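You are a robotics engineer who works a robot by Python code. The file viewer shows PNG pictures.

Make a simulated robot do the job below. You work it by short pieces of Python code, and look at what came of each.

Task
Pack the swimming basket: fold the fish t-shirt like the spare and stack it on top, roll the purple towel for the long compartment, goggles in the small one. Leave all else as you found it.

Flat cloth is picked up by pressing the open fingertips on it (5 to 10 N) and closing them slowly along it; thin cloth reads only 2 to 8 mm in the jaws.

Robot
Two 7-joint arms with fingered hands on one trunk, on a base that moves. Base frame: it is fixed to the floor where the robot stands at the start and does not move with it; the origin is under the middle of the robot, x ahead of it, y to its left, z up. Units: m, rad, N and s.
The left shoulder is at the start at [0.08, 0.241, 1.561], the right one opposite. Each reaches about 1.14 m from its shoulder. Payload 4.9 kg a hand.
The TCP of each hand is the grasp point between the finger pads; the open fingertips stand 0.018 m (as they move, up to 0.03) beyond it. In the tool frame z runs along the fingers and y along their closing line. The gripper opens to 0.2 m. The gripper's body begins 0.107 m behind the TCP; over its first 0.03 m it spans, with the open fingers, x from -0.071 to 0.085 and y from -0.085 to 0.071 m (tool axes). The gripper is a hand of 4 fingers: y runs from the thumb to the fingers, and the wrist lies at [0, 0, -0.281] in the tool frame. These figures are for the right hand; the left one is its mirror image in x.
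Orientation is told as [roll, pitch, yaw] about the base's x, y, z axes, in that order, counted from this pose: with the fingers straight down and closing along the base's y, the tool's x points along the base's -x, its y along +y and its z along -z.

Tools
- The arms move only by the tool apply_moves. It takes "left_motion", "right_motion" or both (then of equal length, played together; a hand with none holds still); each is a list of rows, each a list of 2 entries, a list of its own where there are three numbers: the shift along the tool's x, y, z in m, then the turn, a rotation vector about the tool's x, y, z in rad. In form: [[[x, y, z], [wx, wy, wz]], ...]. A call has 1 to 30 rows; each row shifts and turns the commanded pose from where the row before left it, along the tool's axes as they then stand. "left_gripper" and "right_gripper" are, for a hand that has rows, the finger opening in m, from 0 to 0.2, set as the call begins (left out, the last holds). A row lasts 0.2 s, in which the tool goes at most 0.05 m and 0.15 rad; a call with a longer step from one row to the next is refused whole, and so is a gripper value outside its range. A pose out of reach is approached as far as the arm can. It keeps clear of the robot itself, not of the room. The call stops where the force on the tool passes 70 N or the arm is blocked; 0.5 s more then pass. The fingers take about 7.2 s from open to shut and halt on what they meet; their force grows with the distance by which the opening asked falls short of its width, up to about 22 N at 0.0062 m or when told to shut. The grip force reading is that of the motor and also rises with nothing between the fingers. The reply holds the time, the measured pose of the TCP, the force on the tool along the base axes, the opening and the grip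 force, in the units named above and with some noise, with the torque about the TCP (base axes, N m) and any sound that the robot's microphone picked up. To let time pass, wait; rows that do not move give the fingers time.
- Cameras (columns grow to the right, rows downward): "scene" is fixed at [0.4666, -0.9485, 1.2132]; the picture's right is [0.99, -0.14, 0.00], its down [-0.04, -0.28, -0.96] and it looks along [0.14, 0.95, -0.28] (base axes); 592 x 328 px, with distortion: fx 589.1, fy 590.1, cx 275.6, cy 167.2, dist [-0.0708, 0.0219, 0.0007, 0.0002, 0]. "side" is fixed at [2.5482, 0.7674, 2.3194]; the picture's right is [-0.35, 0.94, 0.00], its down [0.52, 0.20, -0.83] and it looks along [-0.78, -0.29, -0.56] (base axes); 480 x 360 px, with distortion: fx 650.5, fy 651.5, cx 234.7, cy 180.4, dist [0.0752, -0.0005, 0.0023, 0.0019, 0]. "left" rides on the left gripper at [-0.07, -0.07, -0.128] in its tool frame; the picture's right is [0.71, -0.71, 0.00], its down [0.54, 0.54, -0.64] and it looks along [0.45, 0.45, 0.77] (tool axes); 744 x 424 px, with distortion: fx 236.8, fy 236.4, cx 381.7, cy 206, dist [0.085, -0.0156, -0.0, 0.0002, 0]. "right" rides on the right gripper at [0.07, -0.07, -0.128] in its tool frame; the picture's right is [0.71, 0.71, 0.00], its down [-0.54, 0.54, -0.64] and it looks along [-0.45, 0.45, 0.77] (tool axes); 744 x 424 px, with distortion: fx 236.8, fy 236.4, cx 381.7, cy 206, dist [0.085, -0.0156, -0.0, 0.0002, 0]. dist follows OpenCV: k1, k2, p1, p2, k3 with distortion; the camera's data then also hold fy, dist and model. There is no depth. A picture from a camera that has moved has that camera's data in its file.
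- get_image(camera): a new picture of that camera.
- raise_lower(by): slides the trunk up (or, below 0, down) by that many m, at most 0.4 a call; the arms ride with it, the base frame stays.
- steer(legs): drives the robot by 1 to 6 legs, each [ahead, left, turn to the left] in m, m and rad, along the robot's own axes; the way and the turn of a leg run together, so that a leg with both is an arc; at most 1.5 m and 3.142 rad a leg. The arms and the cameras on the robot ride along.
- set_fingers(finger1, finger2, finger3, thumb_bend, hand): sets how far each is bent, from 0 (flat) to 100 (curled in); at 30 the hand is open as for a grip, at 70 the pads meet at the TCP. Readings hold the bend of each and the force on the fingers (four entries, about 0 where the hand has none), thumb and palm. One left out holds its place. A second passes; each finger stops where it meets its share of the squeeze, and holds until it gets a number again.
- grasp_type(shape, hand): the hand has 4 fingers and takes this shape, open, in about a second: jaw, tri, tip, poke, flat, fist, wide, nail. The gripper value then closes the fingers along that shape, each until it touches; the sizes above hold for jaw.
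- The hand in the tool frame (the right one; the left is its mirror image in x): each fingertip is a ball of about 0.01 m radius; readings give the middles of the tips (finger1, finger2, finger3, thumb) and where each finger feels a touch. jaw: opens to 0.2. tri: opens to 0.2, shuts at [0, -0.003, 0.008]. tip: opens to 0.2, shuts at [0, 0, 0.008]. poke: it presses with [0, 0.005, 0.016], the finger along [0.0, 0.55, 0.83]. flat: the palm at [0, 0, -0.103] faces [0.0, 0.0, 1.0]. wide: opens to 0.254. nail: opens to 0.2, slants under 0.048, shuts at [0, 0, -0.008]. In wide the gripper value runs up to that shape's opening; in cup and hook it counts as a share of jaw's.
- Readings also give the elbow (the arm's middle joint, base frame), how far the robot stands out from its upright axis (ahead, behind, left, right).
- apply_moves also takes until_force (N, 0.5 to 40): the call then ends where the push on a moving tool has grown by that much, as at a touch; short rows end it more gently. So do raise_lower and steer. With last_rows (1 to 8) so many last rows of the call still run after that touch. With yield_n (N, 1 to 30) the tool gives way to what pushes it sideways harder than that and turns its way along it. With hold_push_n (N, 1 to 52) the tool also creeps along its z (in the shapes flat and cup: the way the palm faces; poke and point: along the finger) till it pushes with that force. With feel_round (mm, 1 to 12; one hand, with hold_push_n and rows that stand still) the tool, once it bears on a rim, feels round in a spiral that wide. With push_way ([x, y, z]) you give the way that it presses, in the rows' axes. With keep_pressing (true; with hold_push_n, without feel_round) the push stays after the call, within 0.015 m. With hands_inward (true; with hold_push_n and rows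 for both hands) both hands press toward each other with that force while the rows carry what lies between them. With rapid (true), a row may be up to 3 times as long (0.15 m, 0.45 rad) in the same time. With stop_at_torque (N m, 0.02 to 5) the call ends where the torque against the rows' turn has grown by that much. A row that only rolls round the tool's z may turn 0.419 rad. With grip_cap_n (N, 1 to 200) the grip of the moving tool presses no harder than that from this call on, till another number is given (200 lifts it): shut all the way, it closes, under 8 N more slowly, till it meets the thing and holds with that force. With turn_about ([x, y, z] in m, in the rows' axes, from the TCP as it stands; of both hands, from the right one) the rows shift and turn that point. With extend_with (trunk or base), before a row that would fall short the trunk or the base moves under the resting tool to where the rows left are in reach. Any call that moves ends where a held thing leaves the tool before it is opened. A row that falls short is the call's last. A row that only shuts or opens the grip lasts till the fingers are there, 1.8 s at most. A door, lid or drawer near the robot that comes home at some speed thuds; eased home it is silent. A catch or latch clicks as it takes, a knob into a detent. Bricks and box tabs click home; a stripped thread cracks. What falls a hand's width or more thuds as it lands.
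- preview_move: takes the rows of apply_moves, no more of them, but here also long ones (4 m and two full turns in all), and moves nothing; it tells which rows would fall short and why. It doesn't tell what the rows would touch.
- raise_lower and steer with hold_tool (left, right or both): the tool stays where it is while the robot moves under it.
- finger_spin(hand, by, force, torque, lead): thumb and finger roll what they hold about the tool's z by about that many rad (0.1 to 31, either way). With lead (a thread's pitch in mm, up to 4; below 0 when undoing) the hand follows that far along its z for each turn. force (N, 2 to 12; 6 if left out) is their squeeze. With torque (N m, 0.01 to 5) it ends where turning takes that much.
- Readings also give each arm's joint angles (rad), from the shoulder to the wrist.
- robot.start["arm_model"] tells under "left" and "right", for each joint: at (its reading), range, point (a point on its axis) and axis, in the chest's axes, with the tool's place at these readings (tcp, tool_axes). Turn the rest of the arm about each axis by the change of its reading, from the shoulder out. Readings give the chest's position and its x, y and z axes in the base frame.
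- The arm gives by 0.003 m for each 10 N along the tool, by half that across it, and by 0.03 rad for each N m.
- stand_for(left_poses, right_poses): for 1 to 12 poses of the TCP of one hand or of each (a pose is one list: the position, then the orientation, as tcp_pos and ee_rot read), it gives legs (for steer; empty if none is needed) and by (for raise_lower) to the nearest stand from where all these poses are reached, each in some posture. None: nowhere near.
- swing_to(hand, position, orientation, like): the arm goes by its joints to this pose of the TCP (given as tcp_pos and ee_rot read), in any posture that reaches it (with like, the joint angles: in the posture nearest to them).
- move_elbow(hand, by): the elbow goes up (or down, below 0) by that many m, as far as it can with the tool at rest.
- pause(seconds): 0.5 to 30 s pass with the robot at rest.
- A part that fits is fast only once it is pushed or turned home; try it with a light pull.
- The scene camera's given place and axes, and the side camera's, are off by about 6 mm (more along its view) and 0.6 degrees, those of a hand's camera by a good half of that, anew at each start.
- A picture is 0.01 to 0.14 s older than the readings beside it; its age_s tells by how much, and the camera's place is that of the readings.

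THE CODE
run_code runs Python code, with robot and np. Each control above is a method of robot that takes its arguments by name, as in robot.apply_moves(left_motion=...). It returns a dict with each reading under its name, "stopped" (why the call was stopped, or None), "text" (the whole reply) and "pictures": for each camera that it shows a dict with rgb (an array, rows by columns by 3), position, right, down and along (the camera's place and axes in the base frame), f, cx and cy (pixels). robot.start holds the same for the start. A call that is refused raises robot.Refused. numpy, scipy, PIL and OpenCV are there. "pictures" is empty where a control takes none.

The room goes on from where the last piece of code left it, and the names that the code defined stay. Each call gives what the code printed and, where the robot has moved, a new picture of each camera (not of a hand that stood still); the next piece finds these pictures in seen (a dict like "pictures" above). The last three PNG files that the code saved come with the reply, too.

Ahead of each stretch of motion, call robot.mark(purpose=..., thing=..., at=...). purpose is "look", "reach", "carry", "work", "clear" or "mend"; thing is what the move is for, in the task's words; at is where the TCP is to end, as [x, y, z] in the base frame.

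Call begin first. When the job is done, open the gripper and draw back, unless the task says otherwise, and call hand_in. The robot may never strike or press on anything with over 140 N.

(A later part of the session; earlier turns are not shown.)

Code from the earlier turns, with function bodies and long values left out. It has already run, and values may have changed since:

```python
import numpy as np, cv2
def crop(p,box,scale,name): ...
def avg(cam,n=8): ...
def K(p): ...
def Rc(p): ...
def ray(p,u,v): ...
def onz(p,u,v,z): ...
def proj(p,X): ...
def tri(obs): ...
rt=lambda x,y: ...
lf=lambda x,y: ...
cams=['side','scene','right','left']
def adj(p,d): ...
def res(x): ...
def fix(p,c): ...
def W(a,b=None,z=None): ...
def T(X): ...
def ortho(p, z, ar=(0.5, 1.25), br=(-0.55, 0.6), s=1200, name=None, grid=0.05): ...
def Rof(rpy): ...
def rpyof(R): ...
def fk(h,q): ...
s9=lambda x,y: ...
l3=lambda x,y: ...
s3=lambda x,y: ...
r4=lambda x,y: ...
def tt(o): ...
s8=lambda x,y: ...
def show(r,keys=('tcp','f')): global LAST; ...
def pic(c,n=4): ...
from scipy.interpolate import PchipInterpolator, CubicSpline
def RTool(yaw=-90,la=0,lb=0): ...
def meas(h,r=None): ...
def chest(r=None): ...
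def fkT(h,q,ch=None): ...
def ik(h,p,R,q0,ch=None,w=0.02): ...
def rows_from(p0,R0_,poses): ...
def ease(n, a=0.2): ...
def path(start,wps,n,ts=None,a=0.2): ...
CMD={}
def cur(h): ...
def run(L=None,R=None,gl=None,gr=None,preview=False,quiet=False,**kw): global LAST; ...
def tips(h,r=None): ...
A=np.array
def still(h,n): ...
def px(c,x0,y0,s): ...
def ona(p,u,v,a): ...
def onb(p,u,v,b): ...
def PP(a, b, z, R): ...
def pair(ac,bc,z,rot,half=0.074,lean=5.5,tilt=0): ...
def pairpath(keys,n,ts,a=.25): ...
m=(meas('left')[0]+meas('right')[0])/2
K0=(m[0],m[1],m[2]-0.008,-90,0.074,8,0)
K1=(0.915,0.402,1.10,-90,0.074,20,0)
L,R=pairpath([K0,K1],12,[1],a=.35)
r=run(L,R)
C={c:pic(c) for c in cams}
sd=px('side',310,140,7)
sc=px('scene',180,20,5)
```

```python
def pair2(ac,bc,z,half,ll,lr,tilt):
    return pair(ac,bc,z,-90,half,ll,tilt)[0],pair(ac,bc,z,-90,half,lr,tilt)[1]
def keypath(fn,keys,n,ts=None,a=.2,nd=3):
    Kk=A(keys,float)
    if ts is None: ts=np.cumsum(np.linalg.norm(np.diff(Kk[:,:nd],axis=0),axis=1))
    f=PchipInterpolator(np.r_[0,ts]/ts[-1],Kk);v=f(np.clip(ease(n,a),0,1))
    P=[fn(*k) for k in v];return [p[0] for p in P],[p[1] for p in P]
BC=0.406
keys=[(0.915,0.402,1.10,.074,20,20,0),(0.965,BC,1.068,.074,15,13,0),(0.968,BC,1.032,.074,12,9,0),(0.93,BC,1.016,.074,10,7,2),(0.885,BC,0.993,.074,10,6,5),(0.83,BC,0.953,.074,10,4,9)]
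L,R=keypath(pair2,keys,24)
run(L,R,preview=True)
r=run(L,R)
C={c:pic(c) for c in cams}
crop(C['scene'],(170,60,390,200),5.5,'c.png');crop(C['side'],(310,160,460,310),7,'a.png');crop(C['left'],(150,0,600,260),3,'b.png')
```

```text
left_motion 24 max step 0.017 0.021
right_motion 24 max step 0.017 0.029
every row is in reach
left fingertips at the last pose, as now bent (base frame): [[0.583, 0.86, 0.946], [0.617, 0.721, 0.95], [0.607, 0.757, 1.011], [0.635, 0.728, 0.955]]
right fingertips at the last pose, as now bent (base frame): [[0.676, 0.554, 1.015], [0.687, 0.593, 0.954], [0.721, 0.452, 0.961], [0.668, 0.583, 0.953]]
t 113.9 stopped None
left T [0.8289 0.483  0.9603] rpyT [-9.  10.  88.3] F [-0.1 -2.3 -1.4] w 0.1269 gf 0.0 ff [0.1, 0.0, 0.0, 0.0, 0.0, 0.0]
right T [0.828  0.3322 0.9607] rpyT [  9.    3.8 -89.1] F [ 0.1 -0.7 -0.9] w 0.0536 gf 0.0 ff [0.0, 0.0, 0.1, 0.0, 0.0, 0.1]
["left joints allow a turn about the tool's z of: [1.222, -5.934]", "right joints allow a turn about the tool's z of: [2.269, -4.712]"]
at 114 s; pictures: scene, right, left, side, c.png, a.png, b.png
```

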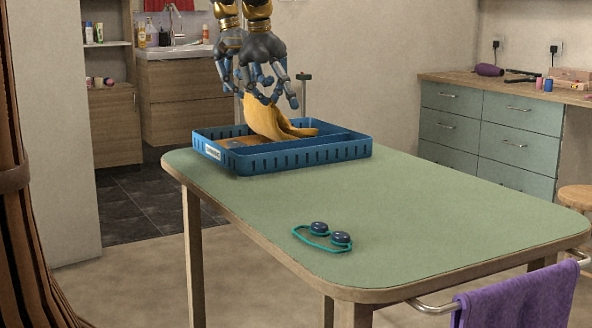

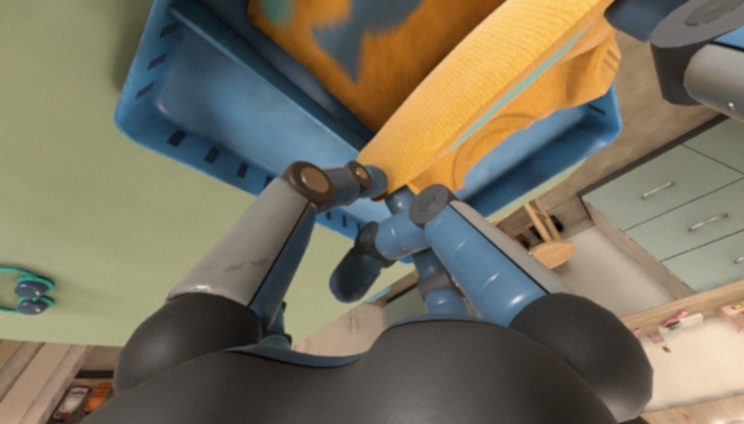

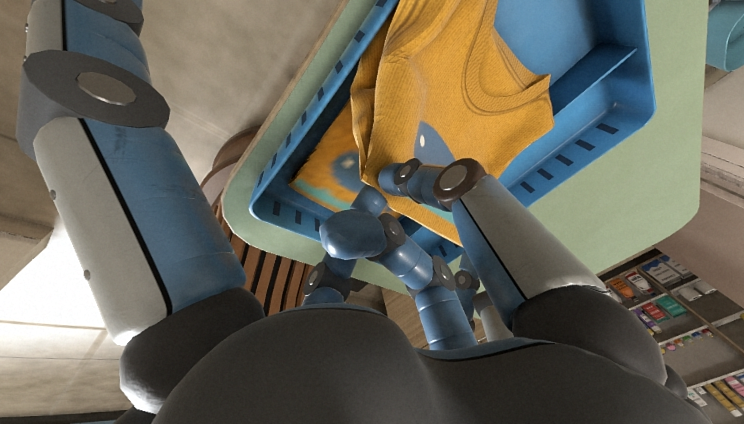

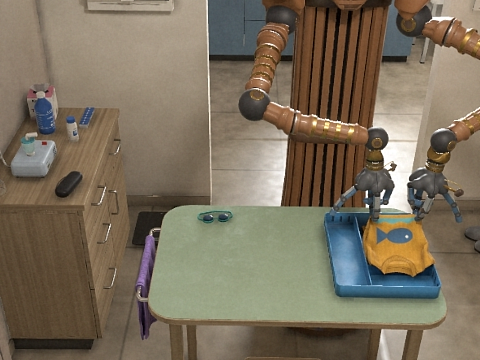

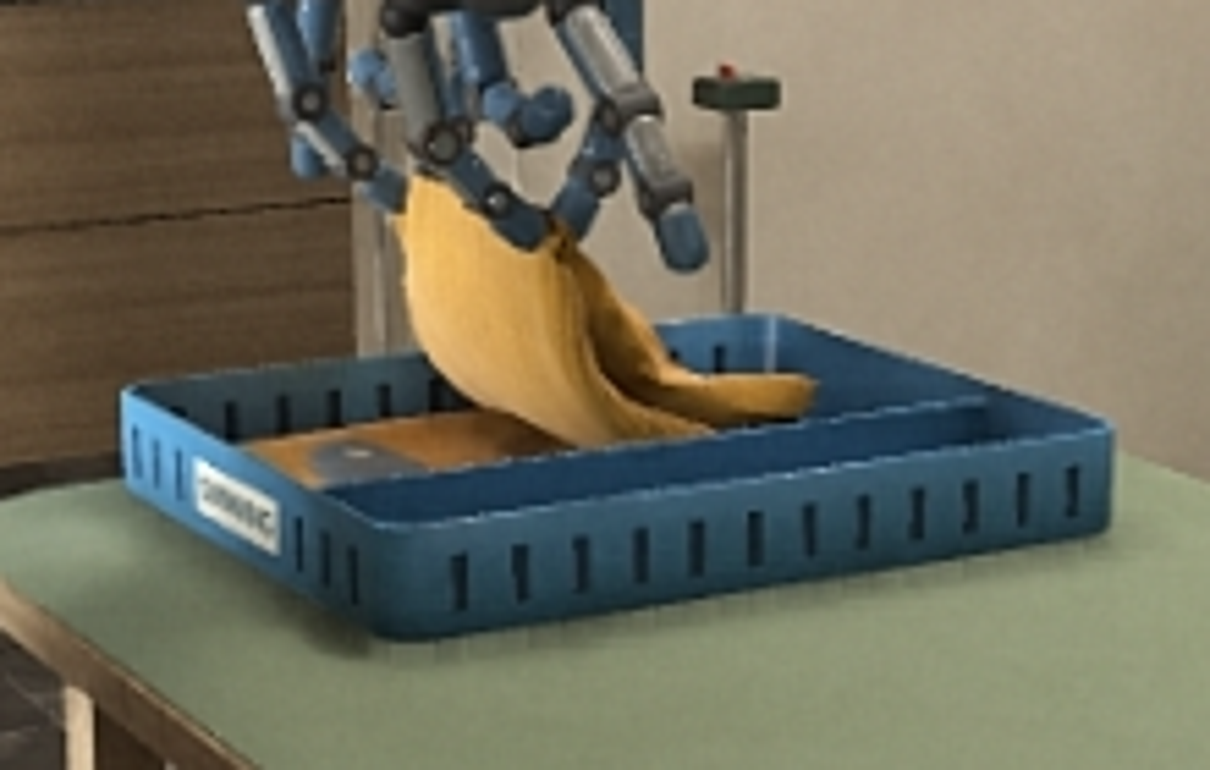

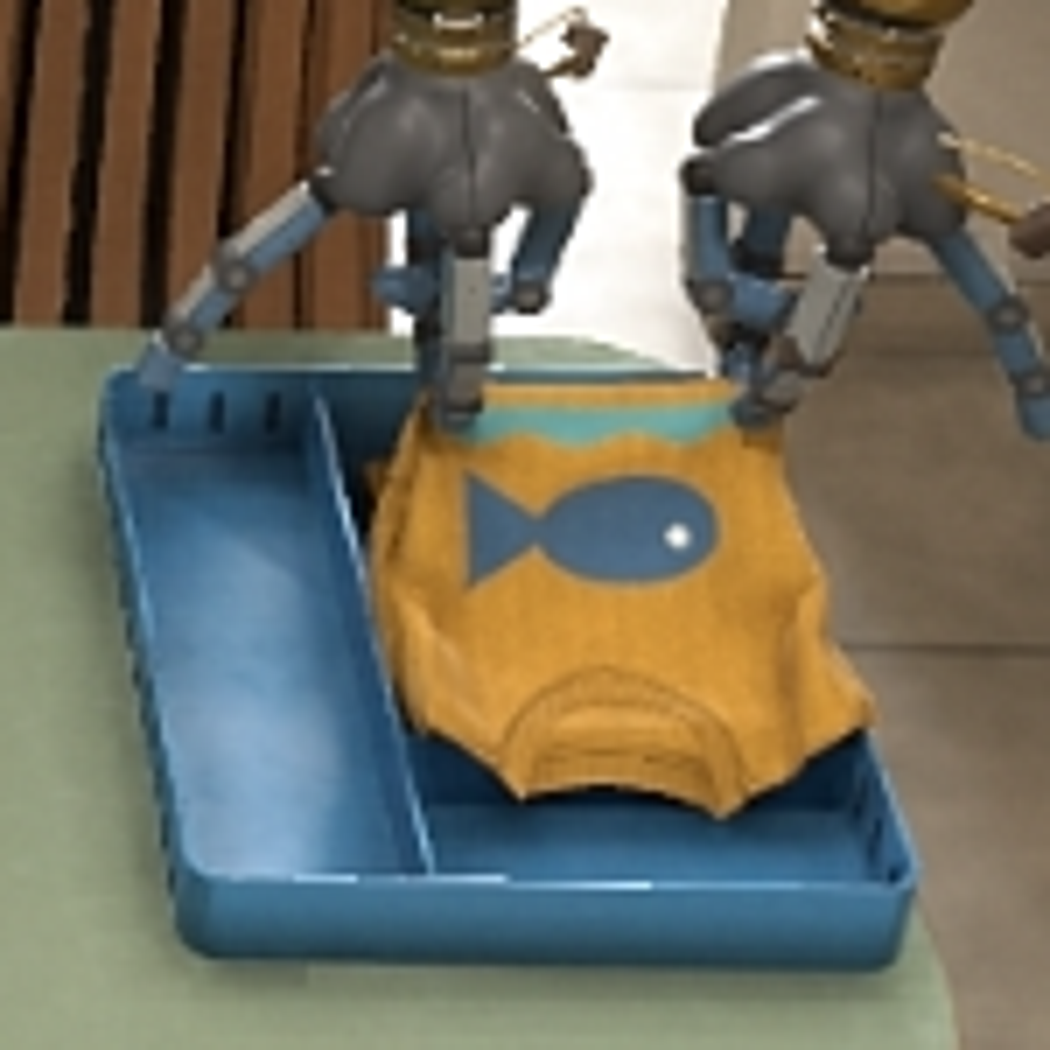

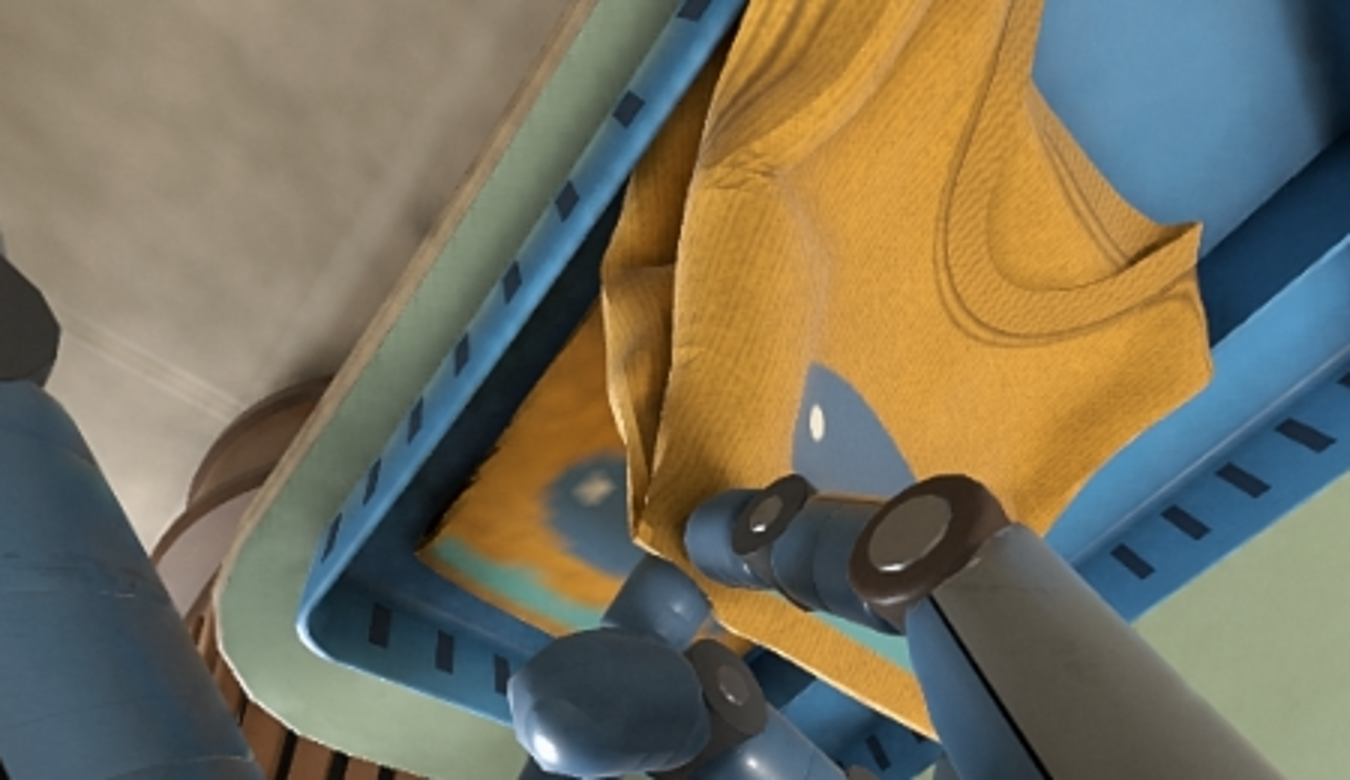

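```python
robot.mark(purpose='carry',thing='fish t-shirt',at=list(W(0.722,0.48,0.865)))
keys=[(0.83,BC,0.953,.074,10,4,9),(0.77,BC-.002,0.90,.074,10,2,12),(0.725,BC-.003,0.860,.074,10,1,15)]
L,R=keypath(pair2,keys,15,a=.3)
r=run(L,R)
print(tips('left'),tips('right'))
C={c:pic(c) for c in cams}
crop(C['scene'],(170,60,390,200),5.5,'c.png');ortho(C['side'],0.835,ar=(0.6,1.1),br=(0.15,0.6),s=2200,name='a.png',grid=0.02);crop(C['left'],(150,0,600,260),3,'b.png')
```

```text
t 117.5 stopped None
left T [0.7231 0.4794 0.8671] rpyT [-15.    9.9  87.2] F [ 1.8 -2.   0.7] w 0.1269 gf 0.1 ff [0.0, 0.0, 0.0, 0.0, 0.0, 0.0]
right T [0.722  0.3294 0.8674] rpyT [ 14.6   0.8 -89.6] F [ 0.9  1.  -0.1] w 0.0536 gf 0.1 ff [0.2, 0.1, 0.0, 0.0, 0.0, 0.0]
["left joints allow a turn about the tool's z of: [1.745, -5.585]", "right joints allow a turn about the tool's z of: [2.094, -5.411]"]
[[0.7271 0.6207 0.8526]
 [0.7134 0.477  0.8556]
 [0.71   0.5154 0.9165]
 [0.7326 0.478  0.8624]] [[0.7076 0.3035 0.9222]
 [0.7379 0.3328 0.8628]
 [0.7208 0.1892 0.8744]
 [0.7151 0.3296 0.86  ]]
at 117 s; pictures: scene, right, left, side, c.png, a.png, b.png
```

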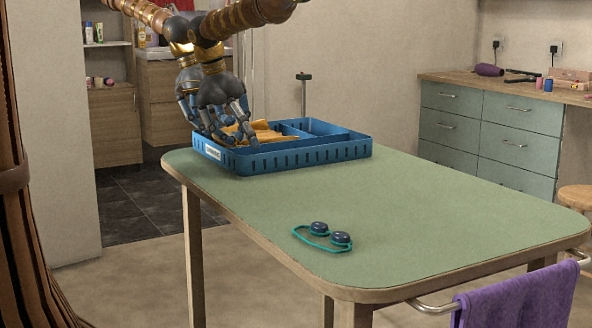

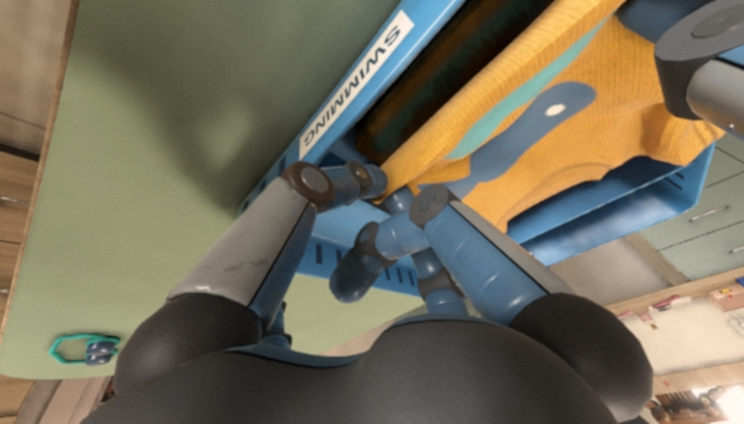

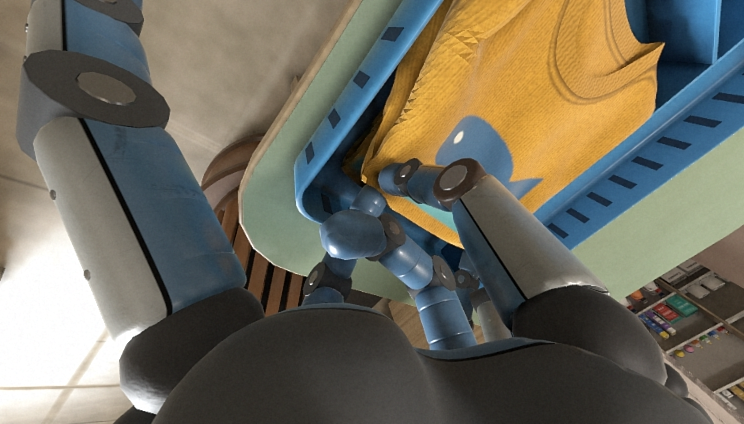

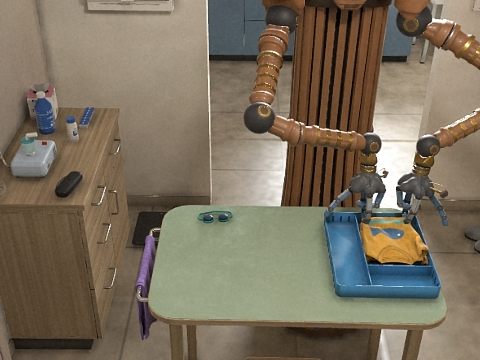

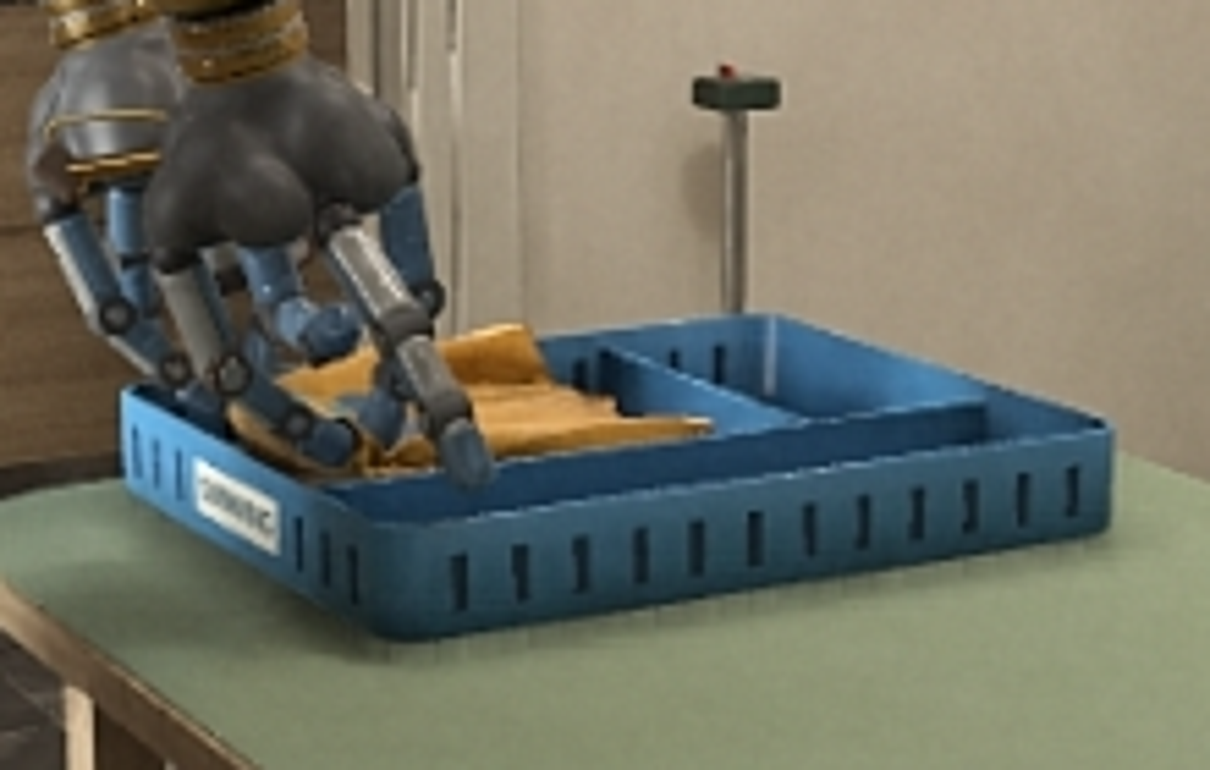

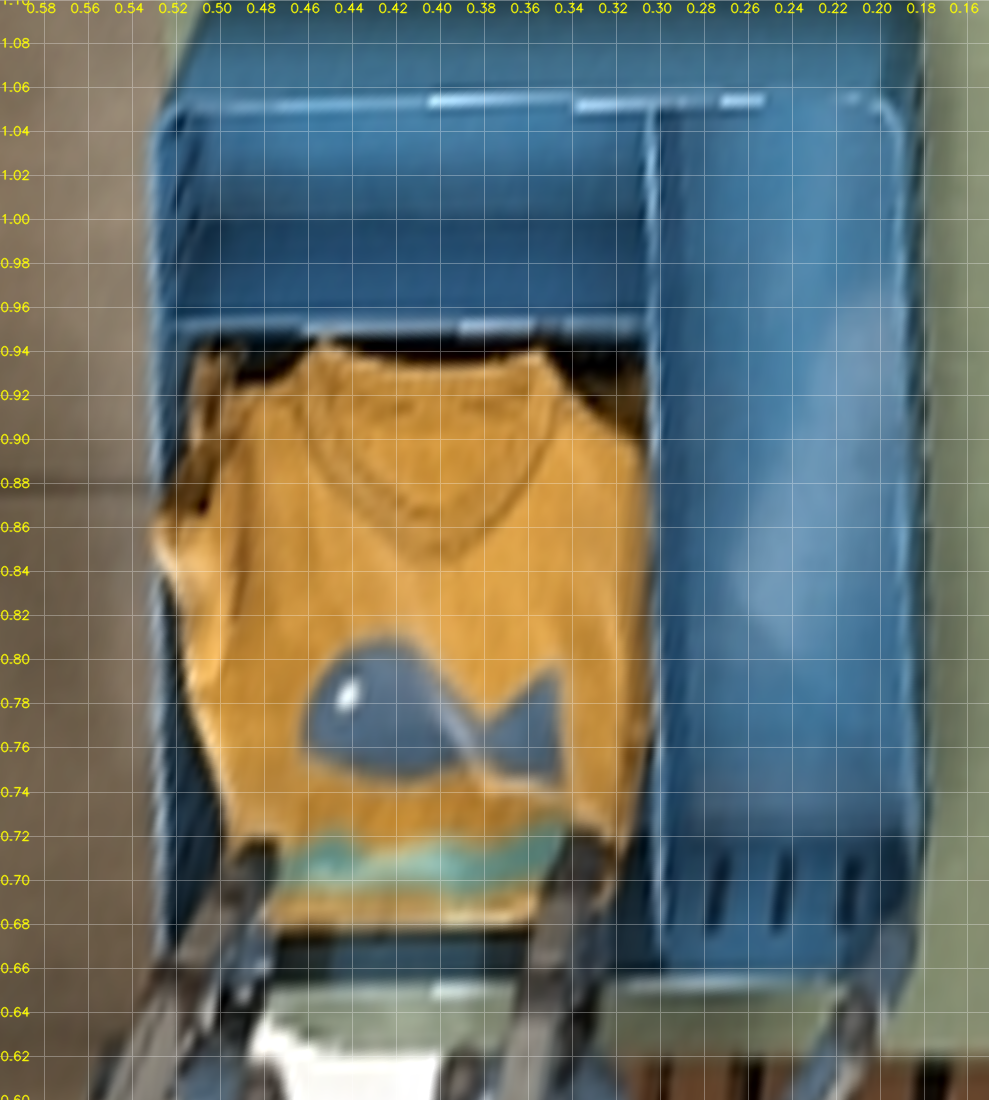

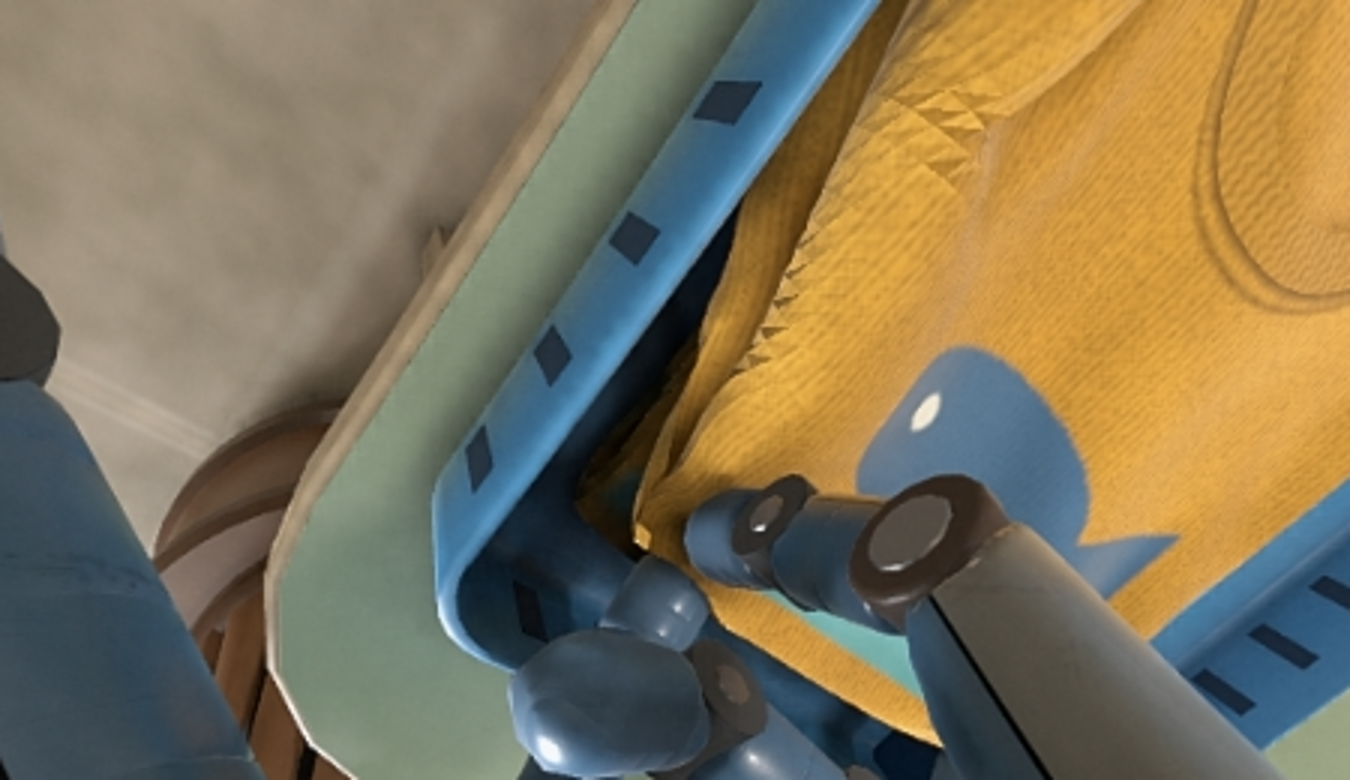

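```python
robot.mark(purpose='clear',thing='fish t-shirt',at=list(W(0.74,0.50,0.97)))
robot.set_fingers(finger2=67,thumb_bend=61,hand='left')
r=show(robot.set_fingers(finger2=61,thumb_bend=67,hand='right'))
L=path(cur('left'),[PP(0.720,0.478,0.885,RTool(yaw=-270,lb=9,la=-14)),PP(0.78,0.49,0.985,RTool(yaw=-270,lb=4,la=-3))],14,a=.3)
R=path(cur('right'),[PP(0.720,0.327,0.885,RTool(yaw=-90,lb=-1,la=-14)),PP(0.76,0.27,0.985,RTool(yaw=-90,lb=-2,la=-3))],14,a=.3)
r=run(L,R)
C={c:pic(c) for c in cams}
crop(C['scene'],(180,90,390,190),6,'c.png');ortho(C['side'],0.835,ar=(0.6,1.1),br=(0.15,0.6),s=2200,name='a.png',grid=0.02);crop(C['left'],(250,0,744,300),2.8,'b.png')
```

```text
t 120.1 stopped None
left T [0.7226 0.4798 0.8671] rpyT [-15.    9.9  87.2] F [ 1.4 -1.5  0.8] w 0.13 gf 0.1 ff [0.1, 0.0, 0.0, 0.0, 0.0, 0.0]
right T [0.7223 0.3301 0.8671] rpyT [ 15.    0.8 -89.6] F [-0.5 -0.2 -0.4] w 0.0536 gf 0.0 ff [0.1, 0.1, 0.1, 0.0, 0.0, 0.1]
t 121.1 stopped stopped in row 4 (right hand): the held thing left the tool; the commanded pose is now the measured one
left T [0.7183 0.4801 0.8834] rpyT [-14.7   9.3  87.8] F [-0.1 -1.8 -1.8] w 0.1296 gf 0.0 ff [0.0, 0.0, 0.0, 0.1, 0.0, 0.1]
right T [0.7179 0.3282 0.884 ] rpyT [ 14.5   1.1 -89.6] F [ 0.6  0.9 -3. ] w 0.0536 gf 0.0 ff [0.1, 0.0, 0.0, 0.0, 0.1, 0.0]
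["left joints allow a turn about the tool's z of: [1.745, -5.585]", "right joints allow a turn about the tool's z of: [2.094, -5.411]", 'stopped in row 4 (right hand): the held thing left the tool; the commanded pose is now the measured one']
at 121 s; pictures: scene, right, left, side, c.png, a.png, b.png
```

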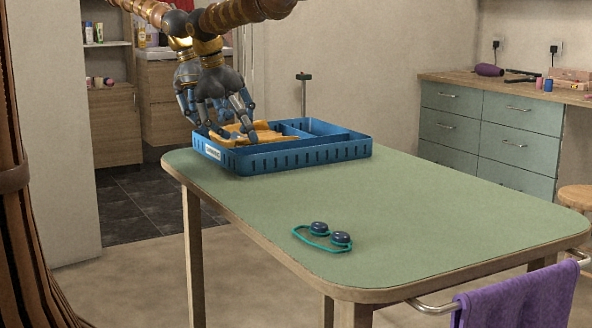

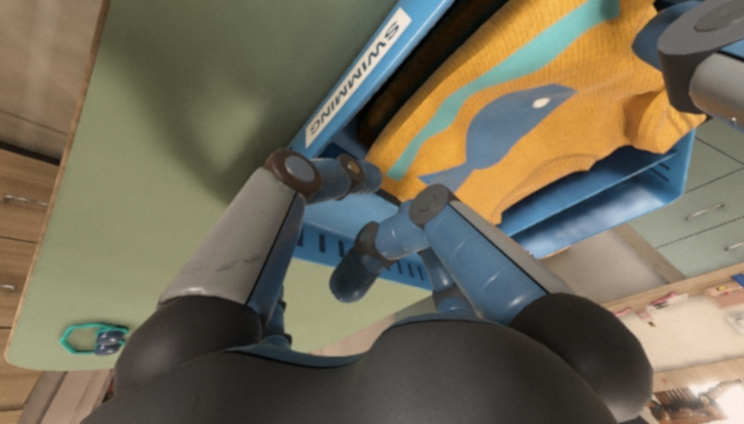

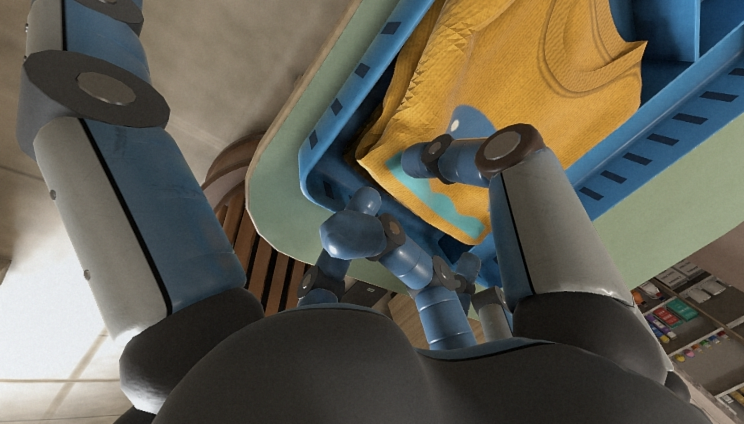

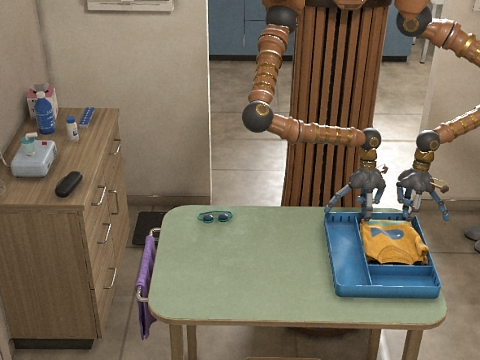

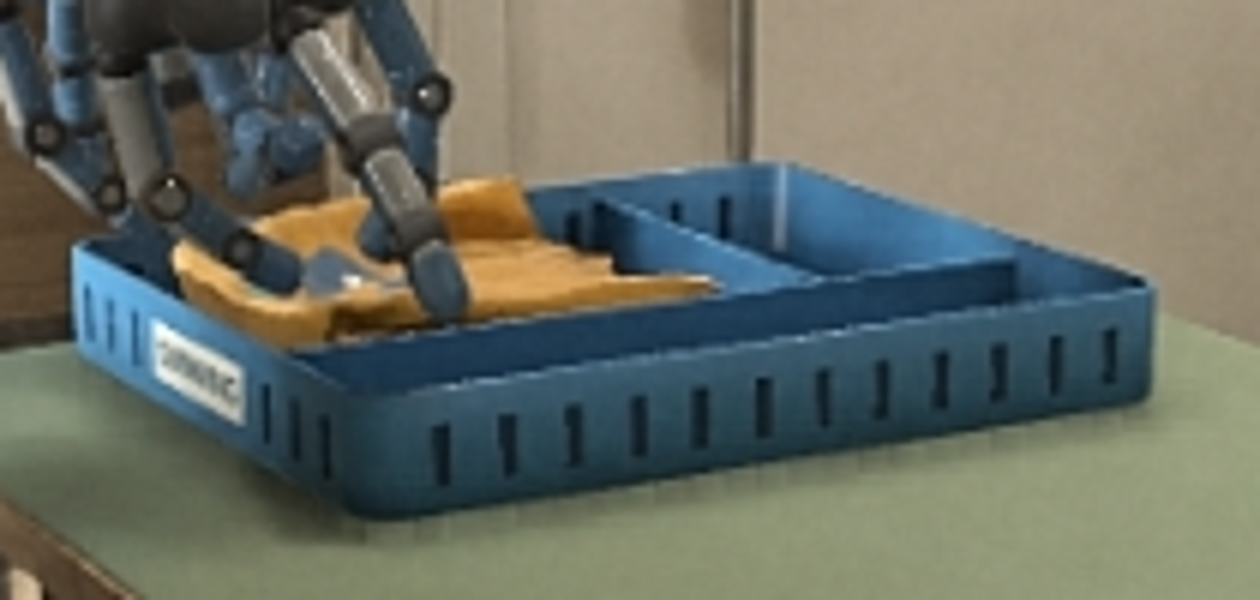

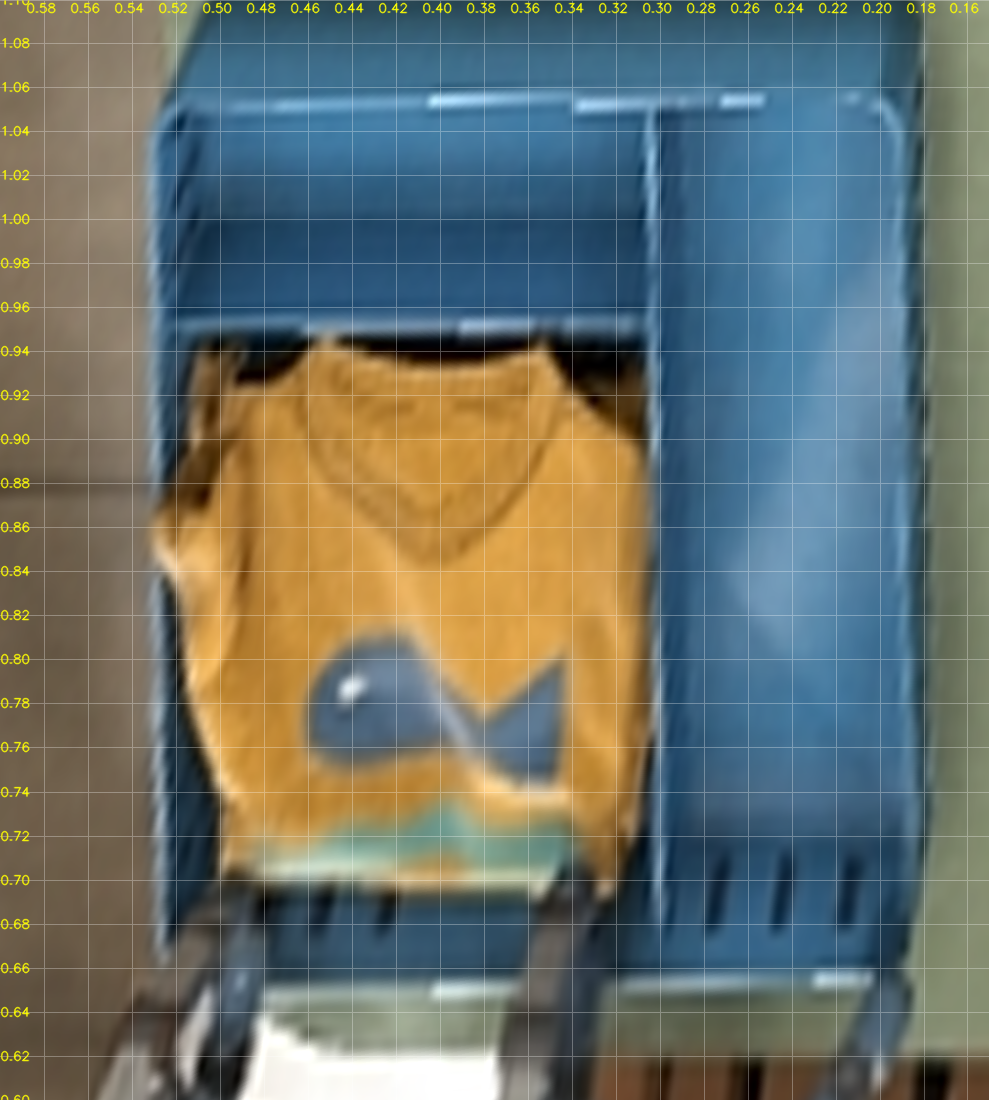

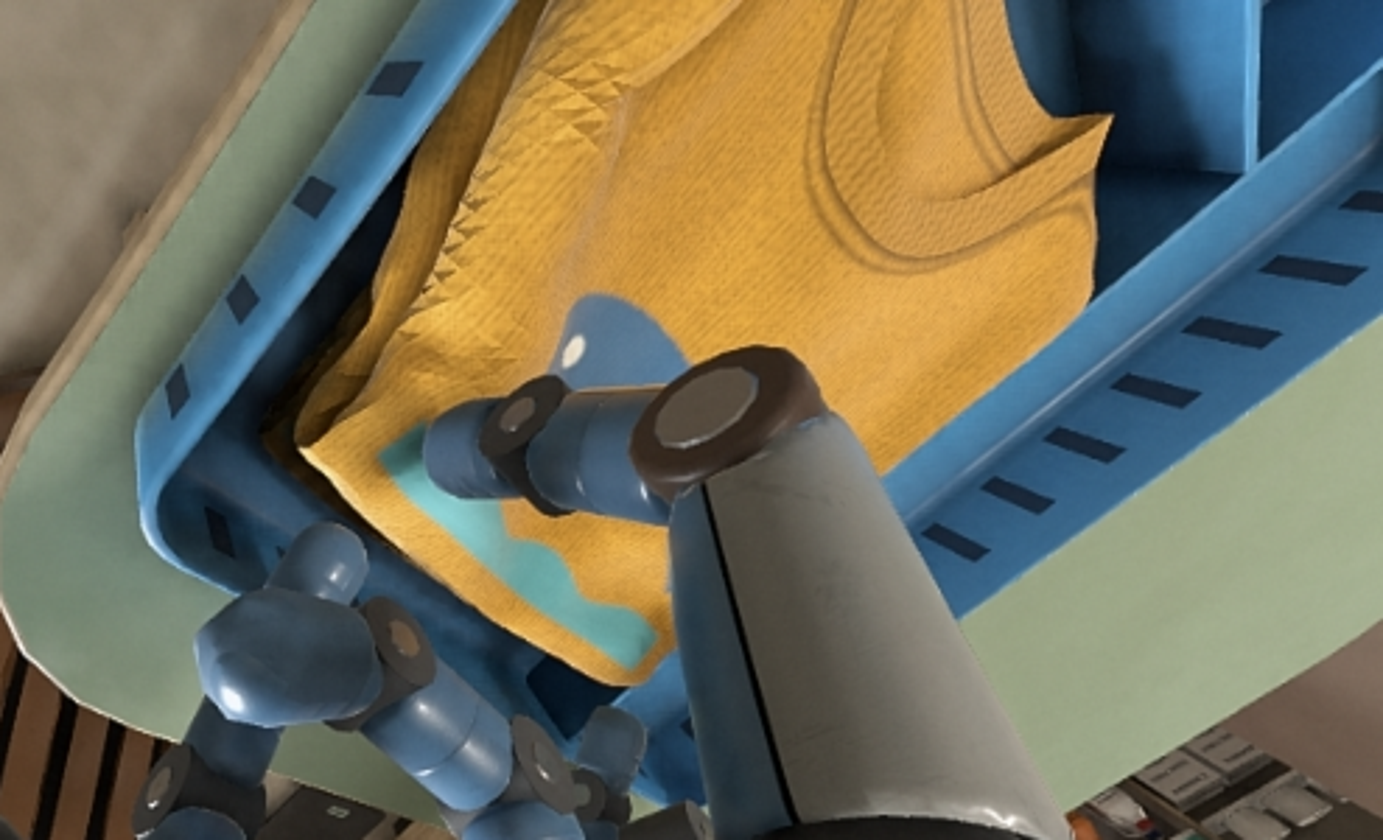

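```python
L=path(cur('left'),[PP(0.76,0.485,0.94,RTool(yaw=-270,lb=6,la=-7)),PP(0.87,0.50,0.975,RTool(yaw=-270,lb=0,la=0))],14,a=.3)
R=path(cur('right'),[PP(0.74,0.31,0.94,RTool(yaw=-90,lb=-1,la=-7)),PP(0.84,0.27,0.975,RTool(yaw=-90,lb=0,la=0))],14,a=.3)
r=run(L,R)
C={c:pic(c) for c in cams}
crop(C['scene'],(180,90,390,190),6,'c.png');ortho(C['left'],0.84,ar=(0.64,1.0),br=(0.25,0.58),s=2800,name='a.png',grid=0.02);crop(C['left'],(200,0,600,300),3.2,'b.png')
```

```text
t 124.5 stopped None
left T [0.8699 0.5003 0.9831] rpyT [-0.1 -0.2 89.9] F [-2.1 -1.8 -0.5] w 0.1296 gf 0.1 ff [0.0, 0.1, 0.0, 0.0, 0.1, 0.1]
right T [0.8402 0.2705 0.9834] rpyT [  0.1   0.1 -90.3] F [-1.3 -0.3  0.4] w 0.0536 gf 0.1 ff [0.0, 0.0, 0.0, 0.1, 0.1, 0.0]
["left joints allow a turn about the tool's z of: [0.873, -5.585]", "right joints allow a turn about the tool's z of: [2.094, -4.363]"]
at 125 s; pictures: scene, right, left, side, c.png, a.png, b.png
```

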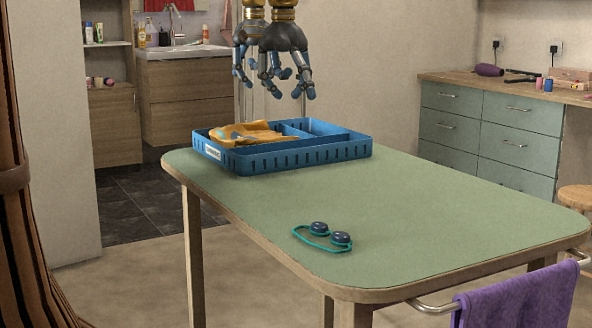

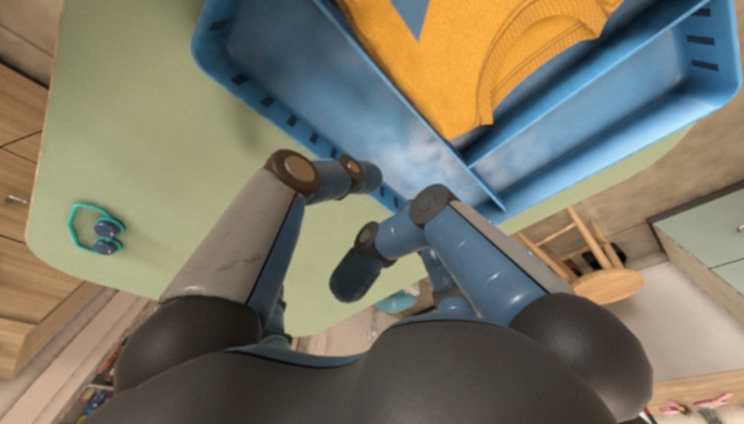

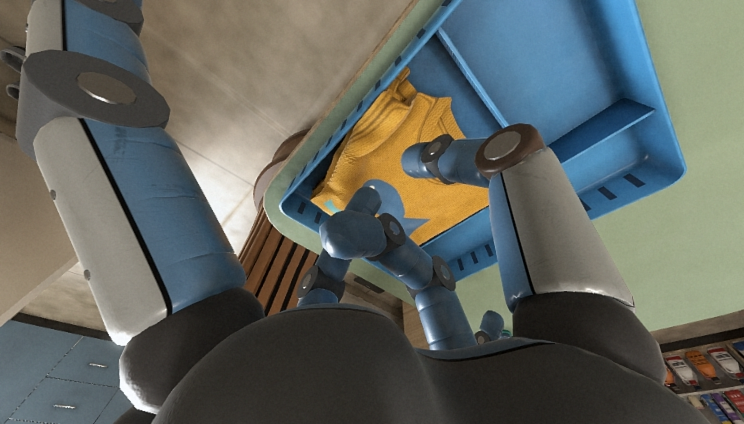

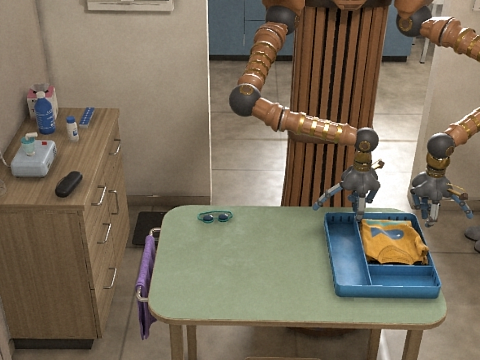

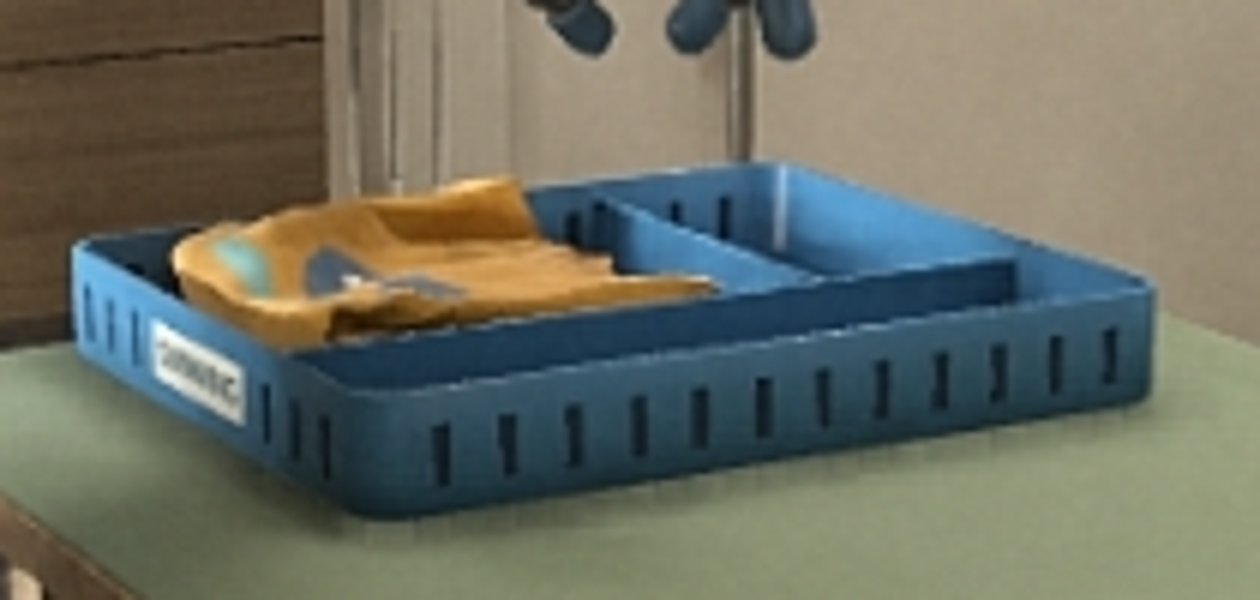

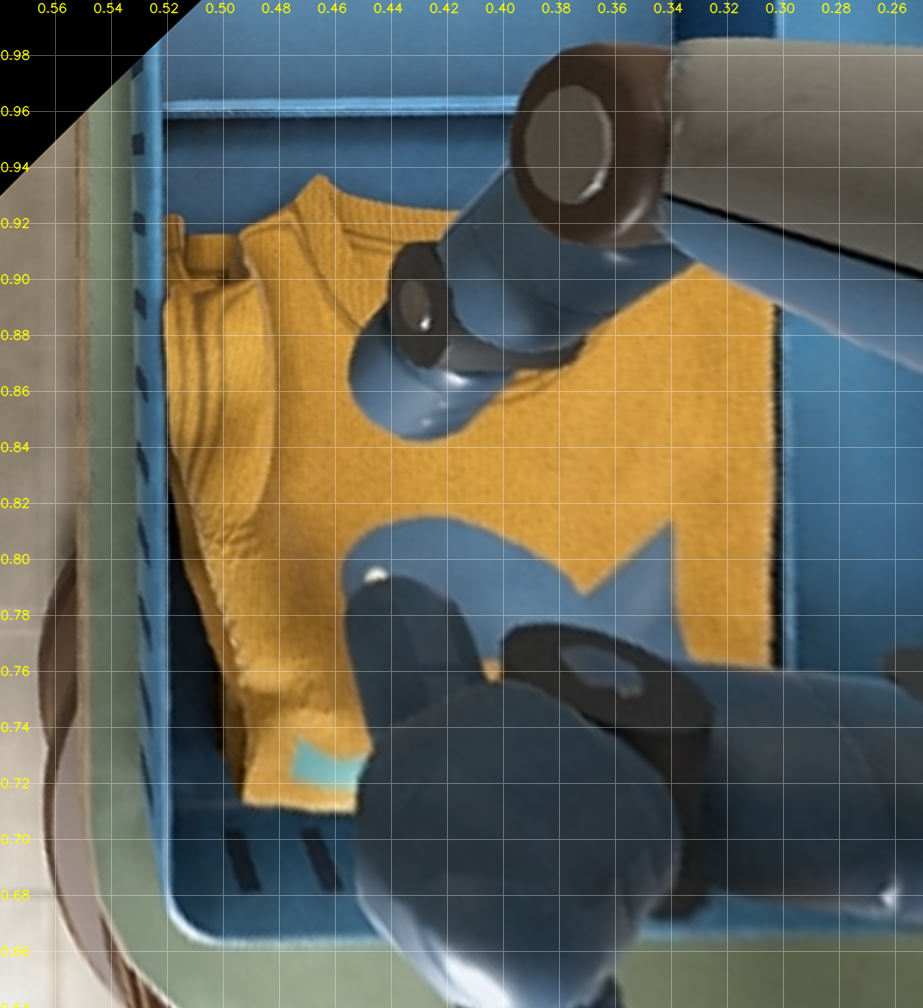

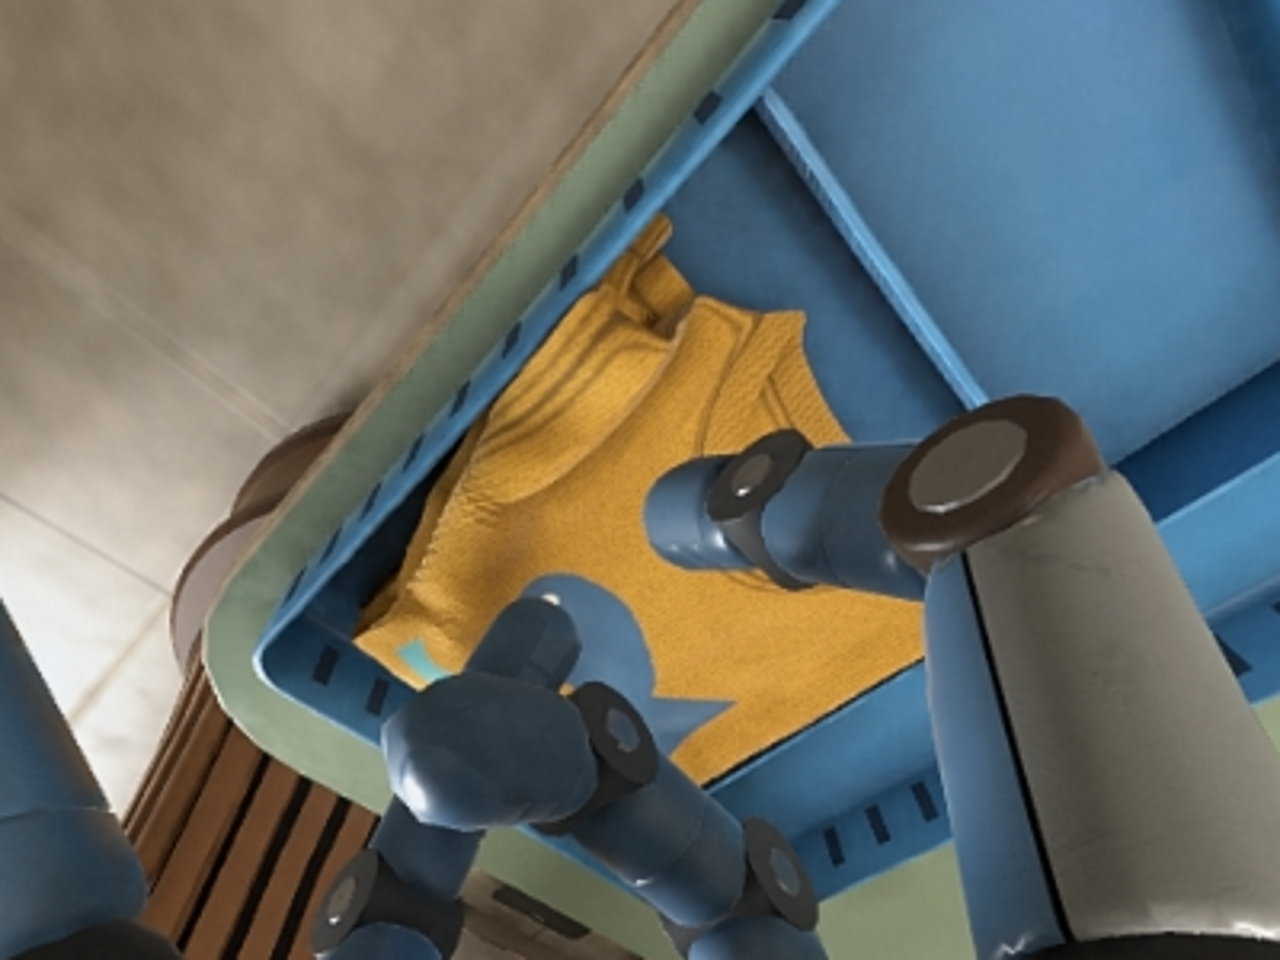

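```python
robot.mark(purpose='work',thing='fish t-shirt',at=list(W(0.857,0.478,0.843)))
LAST=robot.set_fingers(finger2=60,thumb_bend=60,hand='left')
RV=RTool(yaw=-270)
L=path(cur('left'),[PP(0.857,0.510,0.885,RV),PP(0.857,0.506,0.86,RV),PP(0.857,0.505,0.836,RV)],12,a=.3)
r=run(L,None)
print(tips('left'))
C={c:pic(c) for c in cams}
crop(C['scene'],(180,90,390,190),6,'c.png');crop(C['left'],(200,30,600,330),3.2,'b.png');crop(C['side'],(340,190,460,300),8,'a.png')
```

```text
t 128.2 stopped None
left T [0.8572 0.5053 0.8477] rpyT [ 0.1 -0.2 89.9] F [ 1.6 -0.6  8. ] w 0.1307 gf 0.0 ff [0.1, 0.1, 0.0, 0.0, 0.2, 0.0]
right T [0.8397 0.2702 0.9837] rpyT [  0.1   0.1 -90.3] F [-1.2 -1.1  0.4] w 0.0536 gf 0.1 ff [0.0, 0.0, 0.0, 0.0, 0.1, 0.0]
["left joints allow a turn about the tool's z of: [0.873, -5.934]"]
[[0.8573 0.647  0.8585]
 [0.8237 0.5054 0.841 ]
 [0.8573 0.5315 0.9045]
 [0.8913 0.5058 0.839 ]]
at 128 s; pictures: scene, left, side, c.png, b.png, a.png
```

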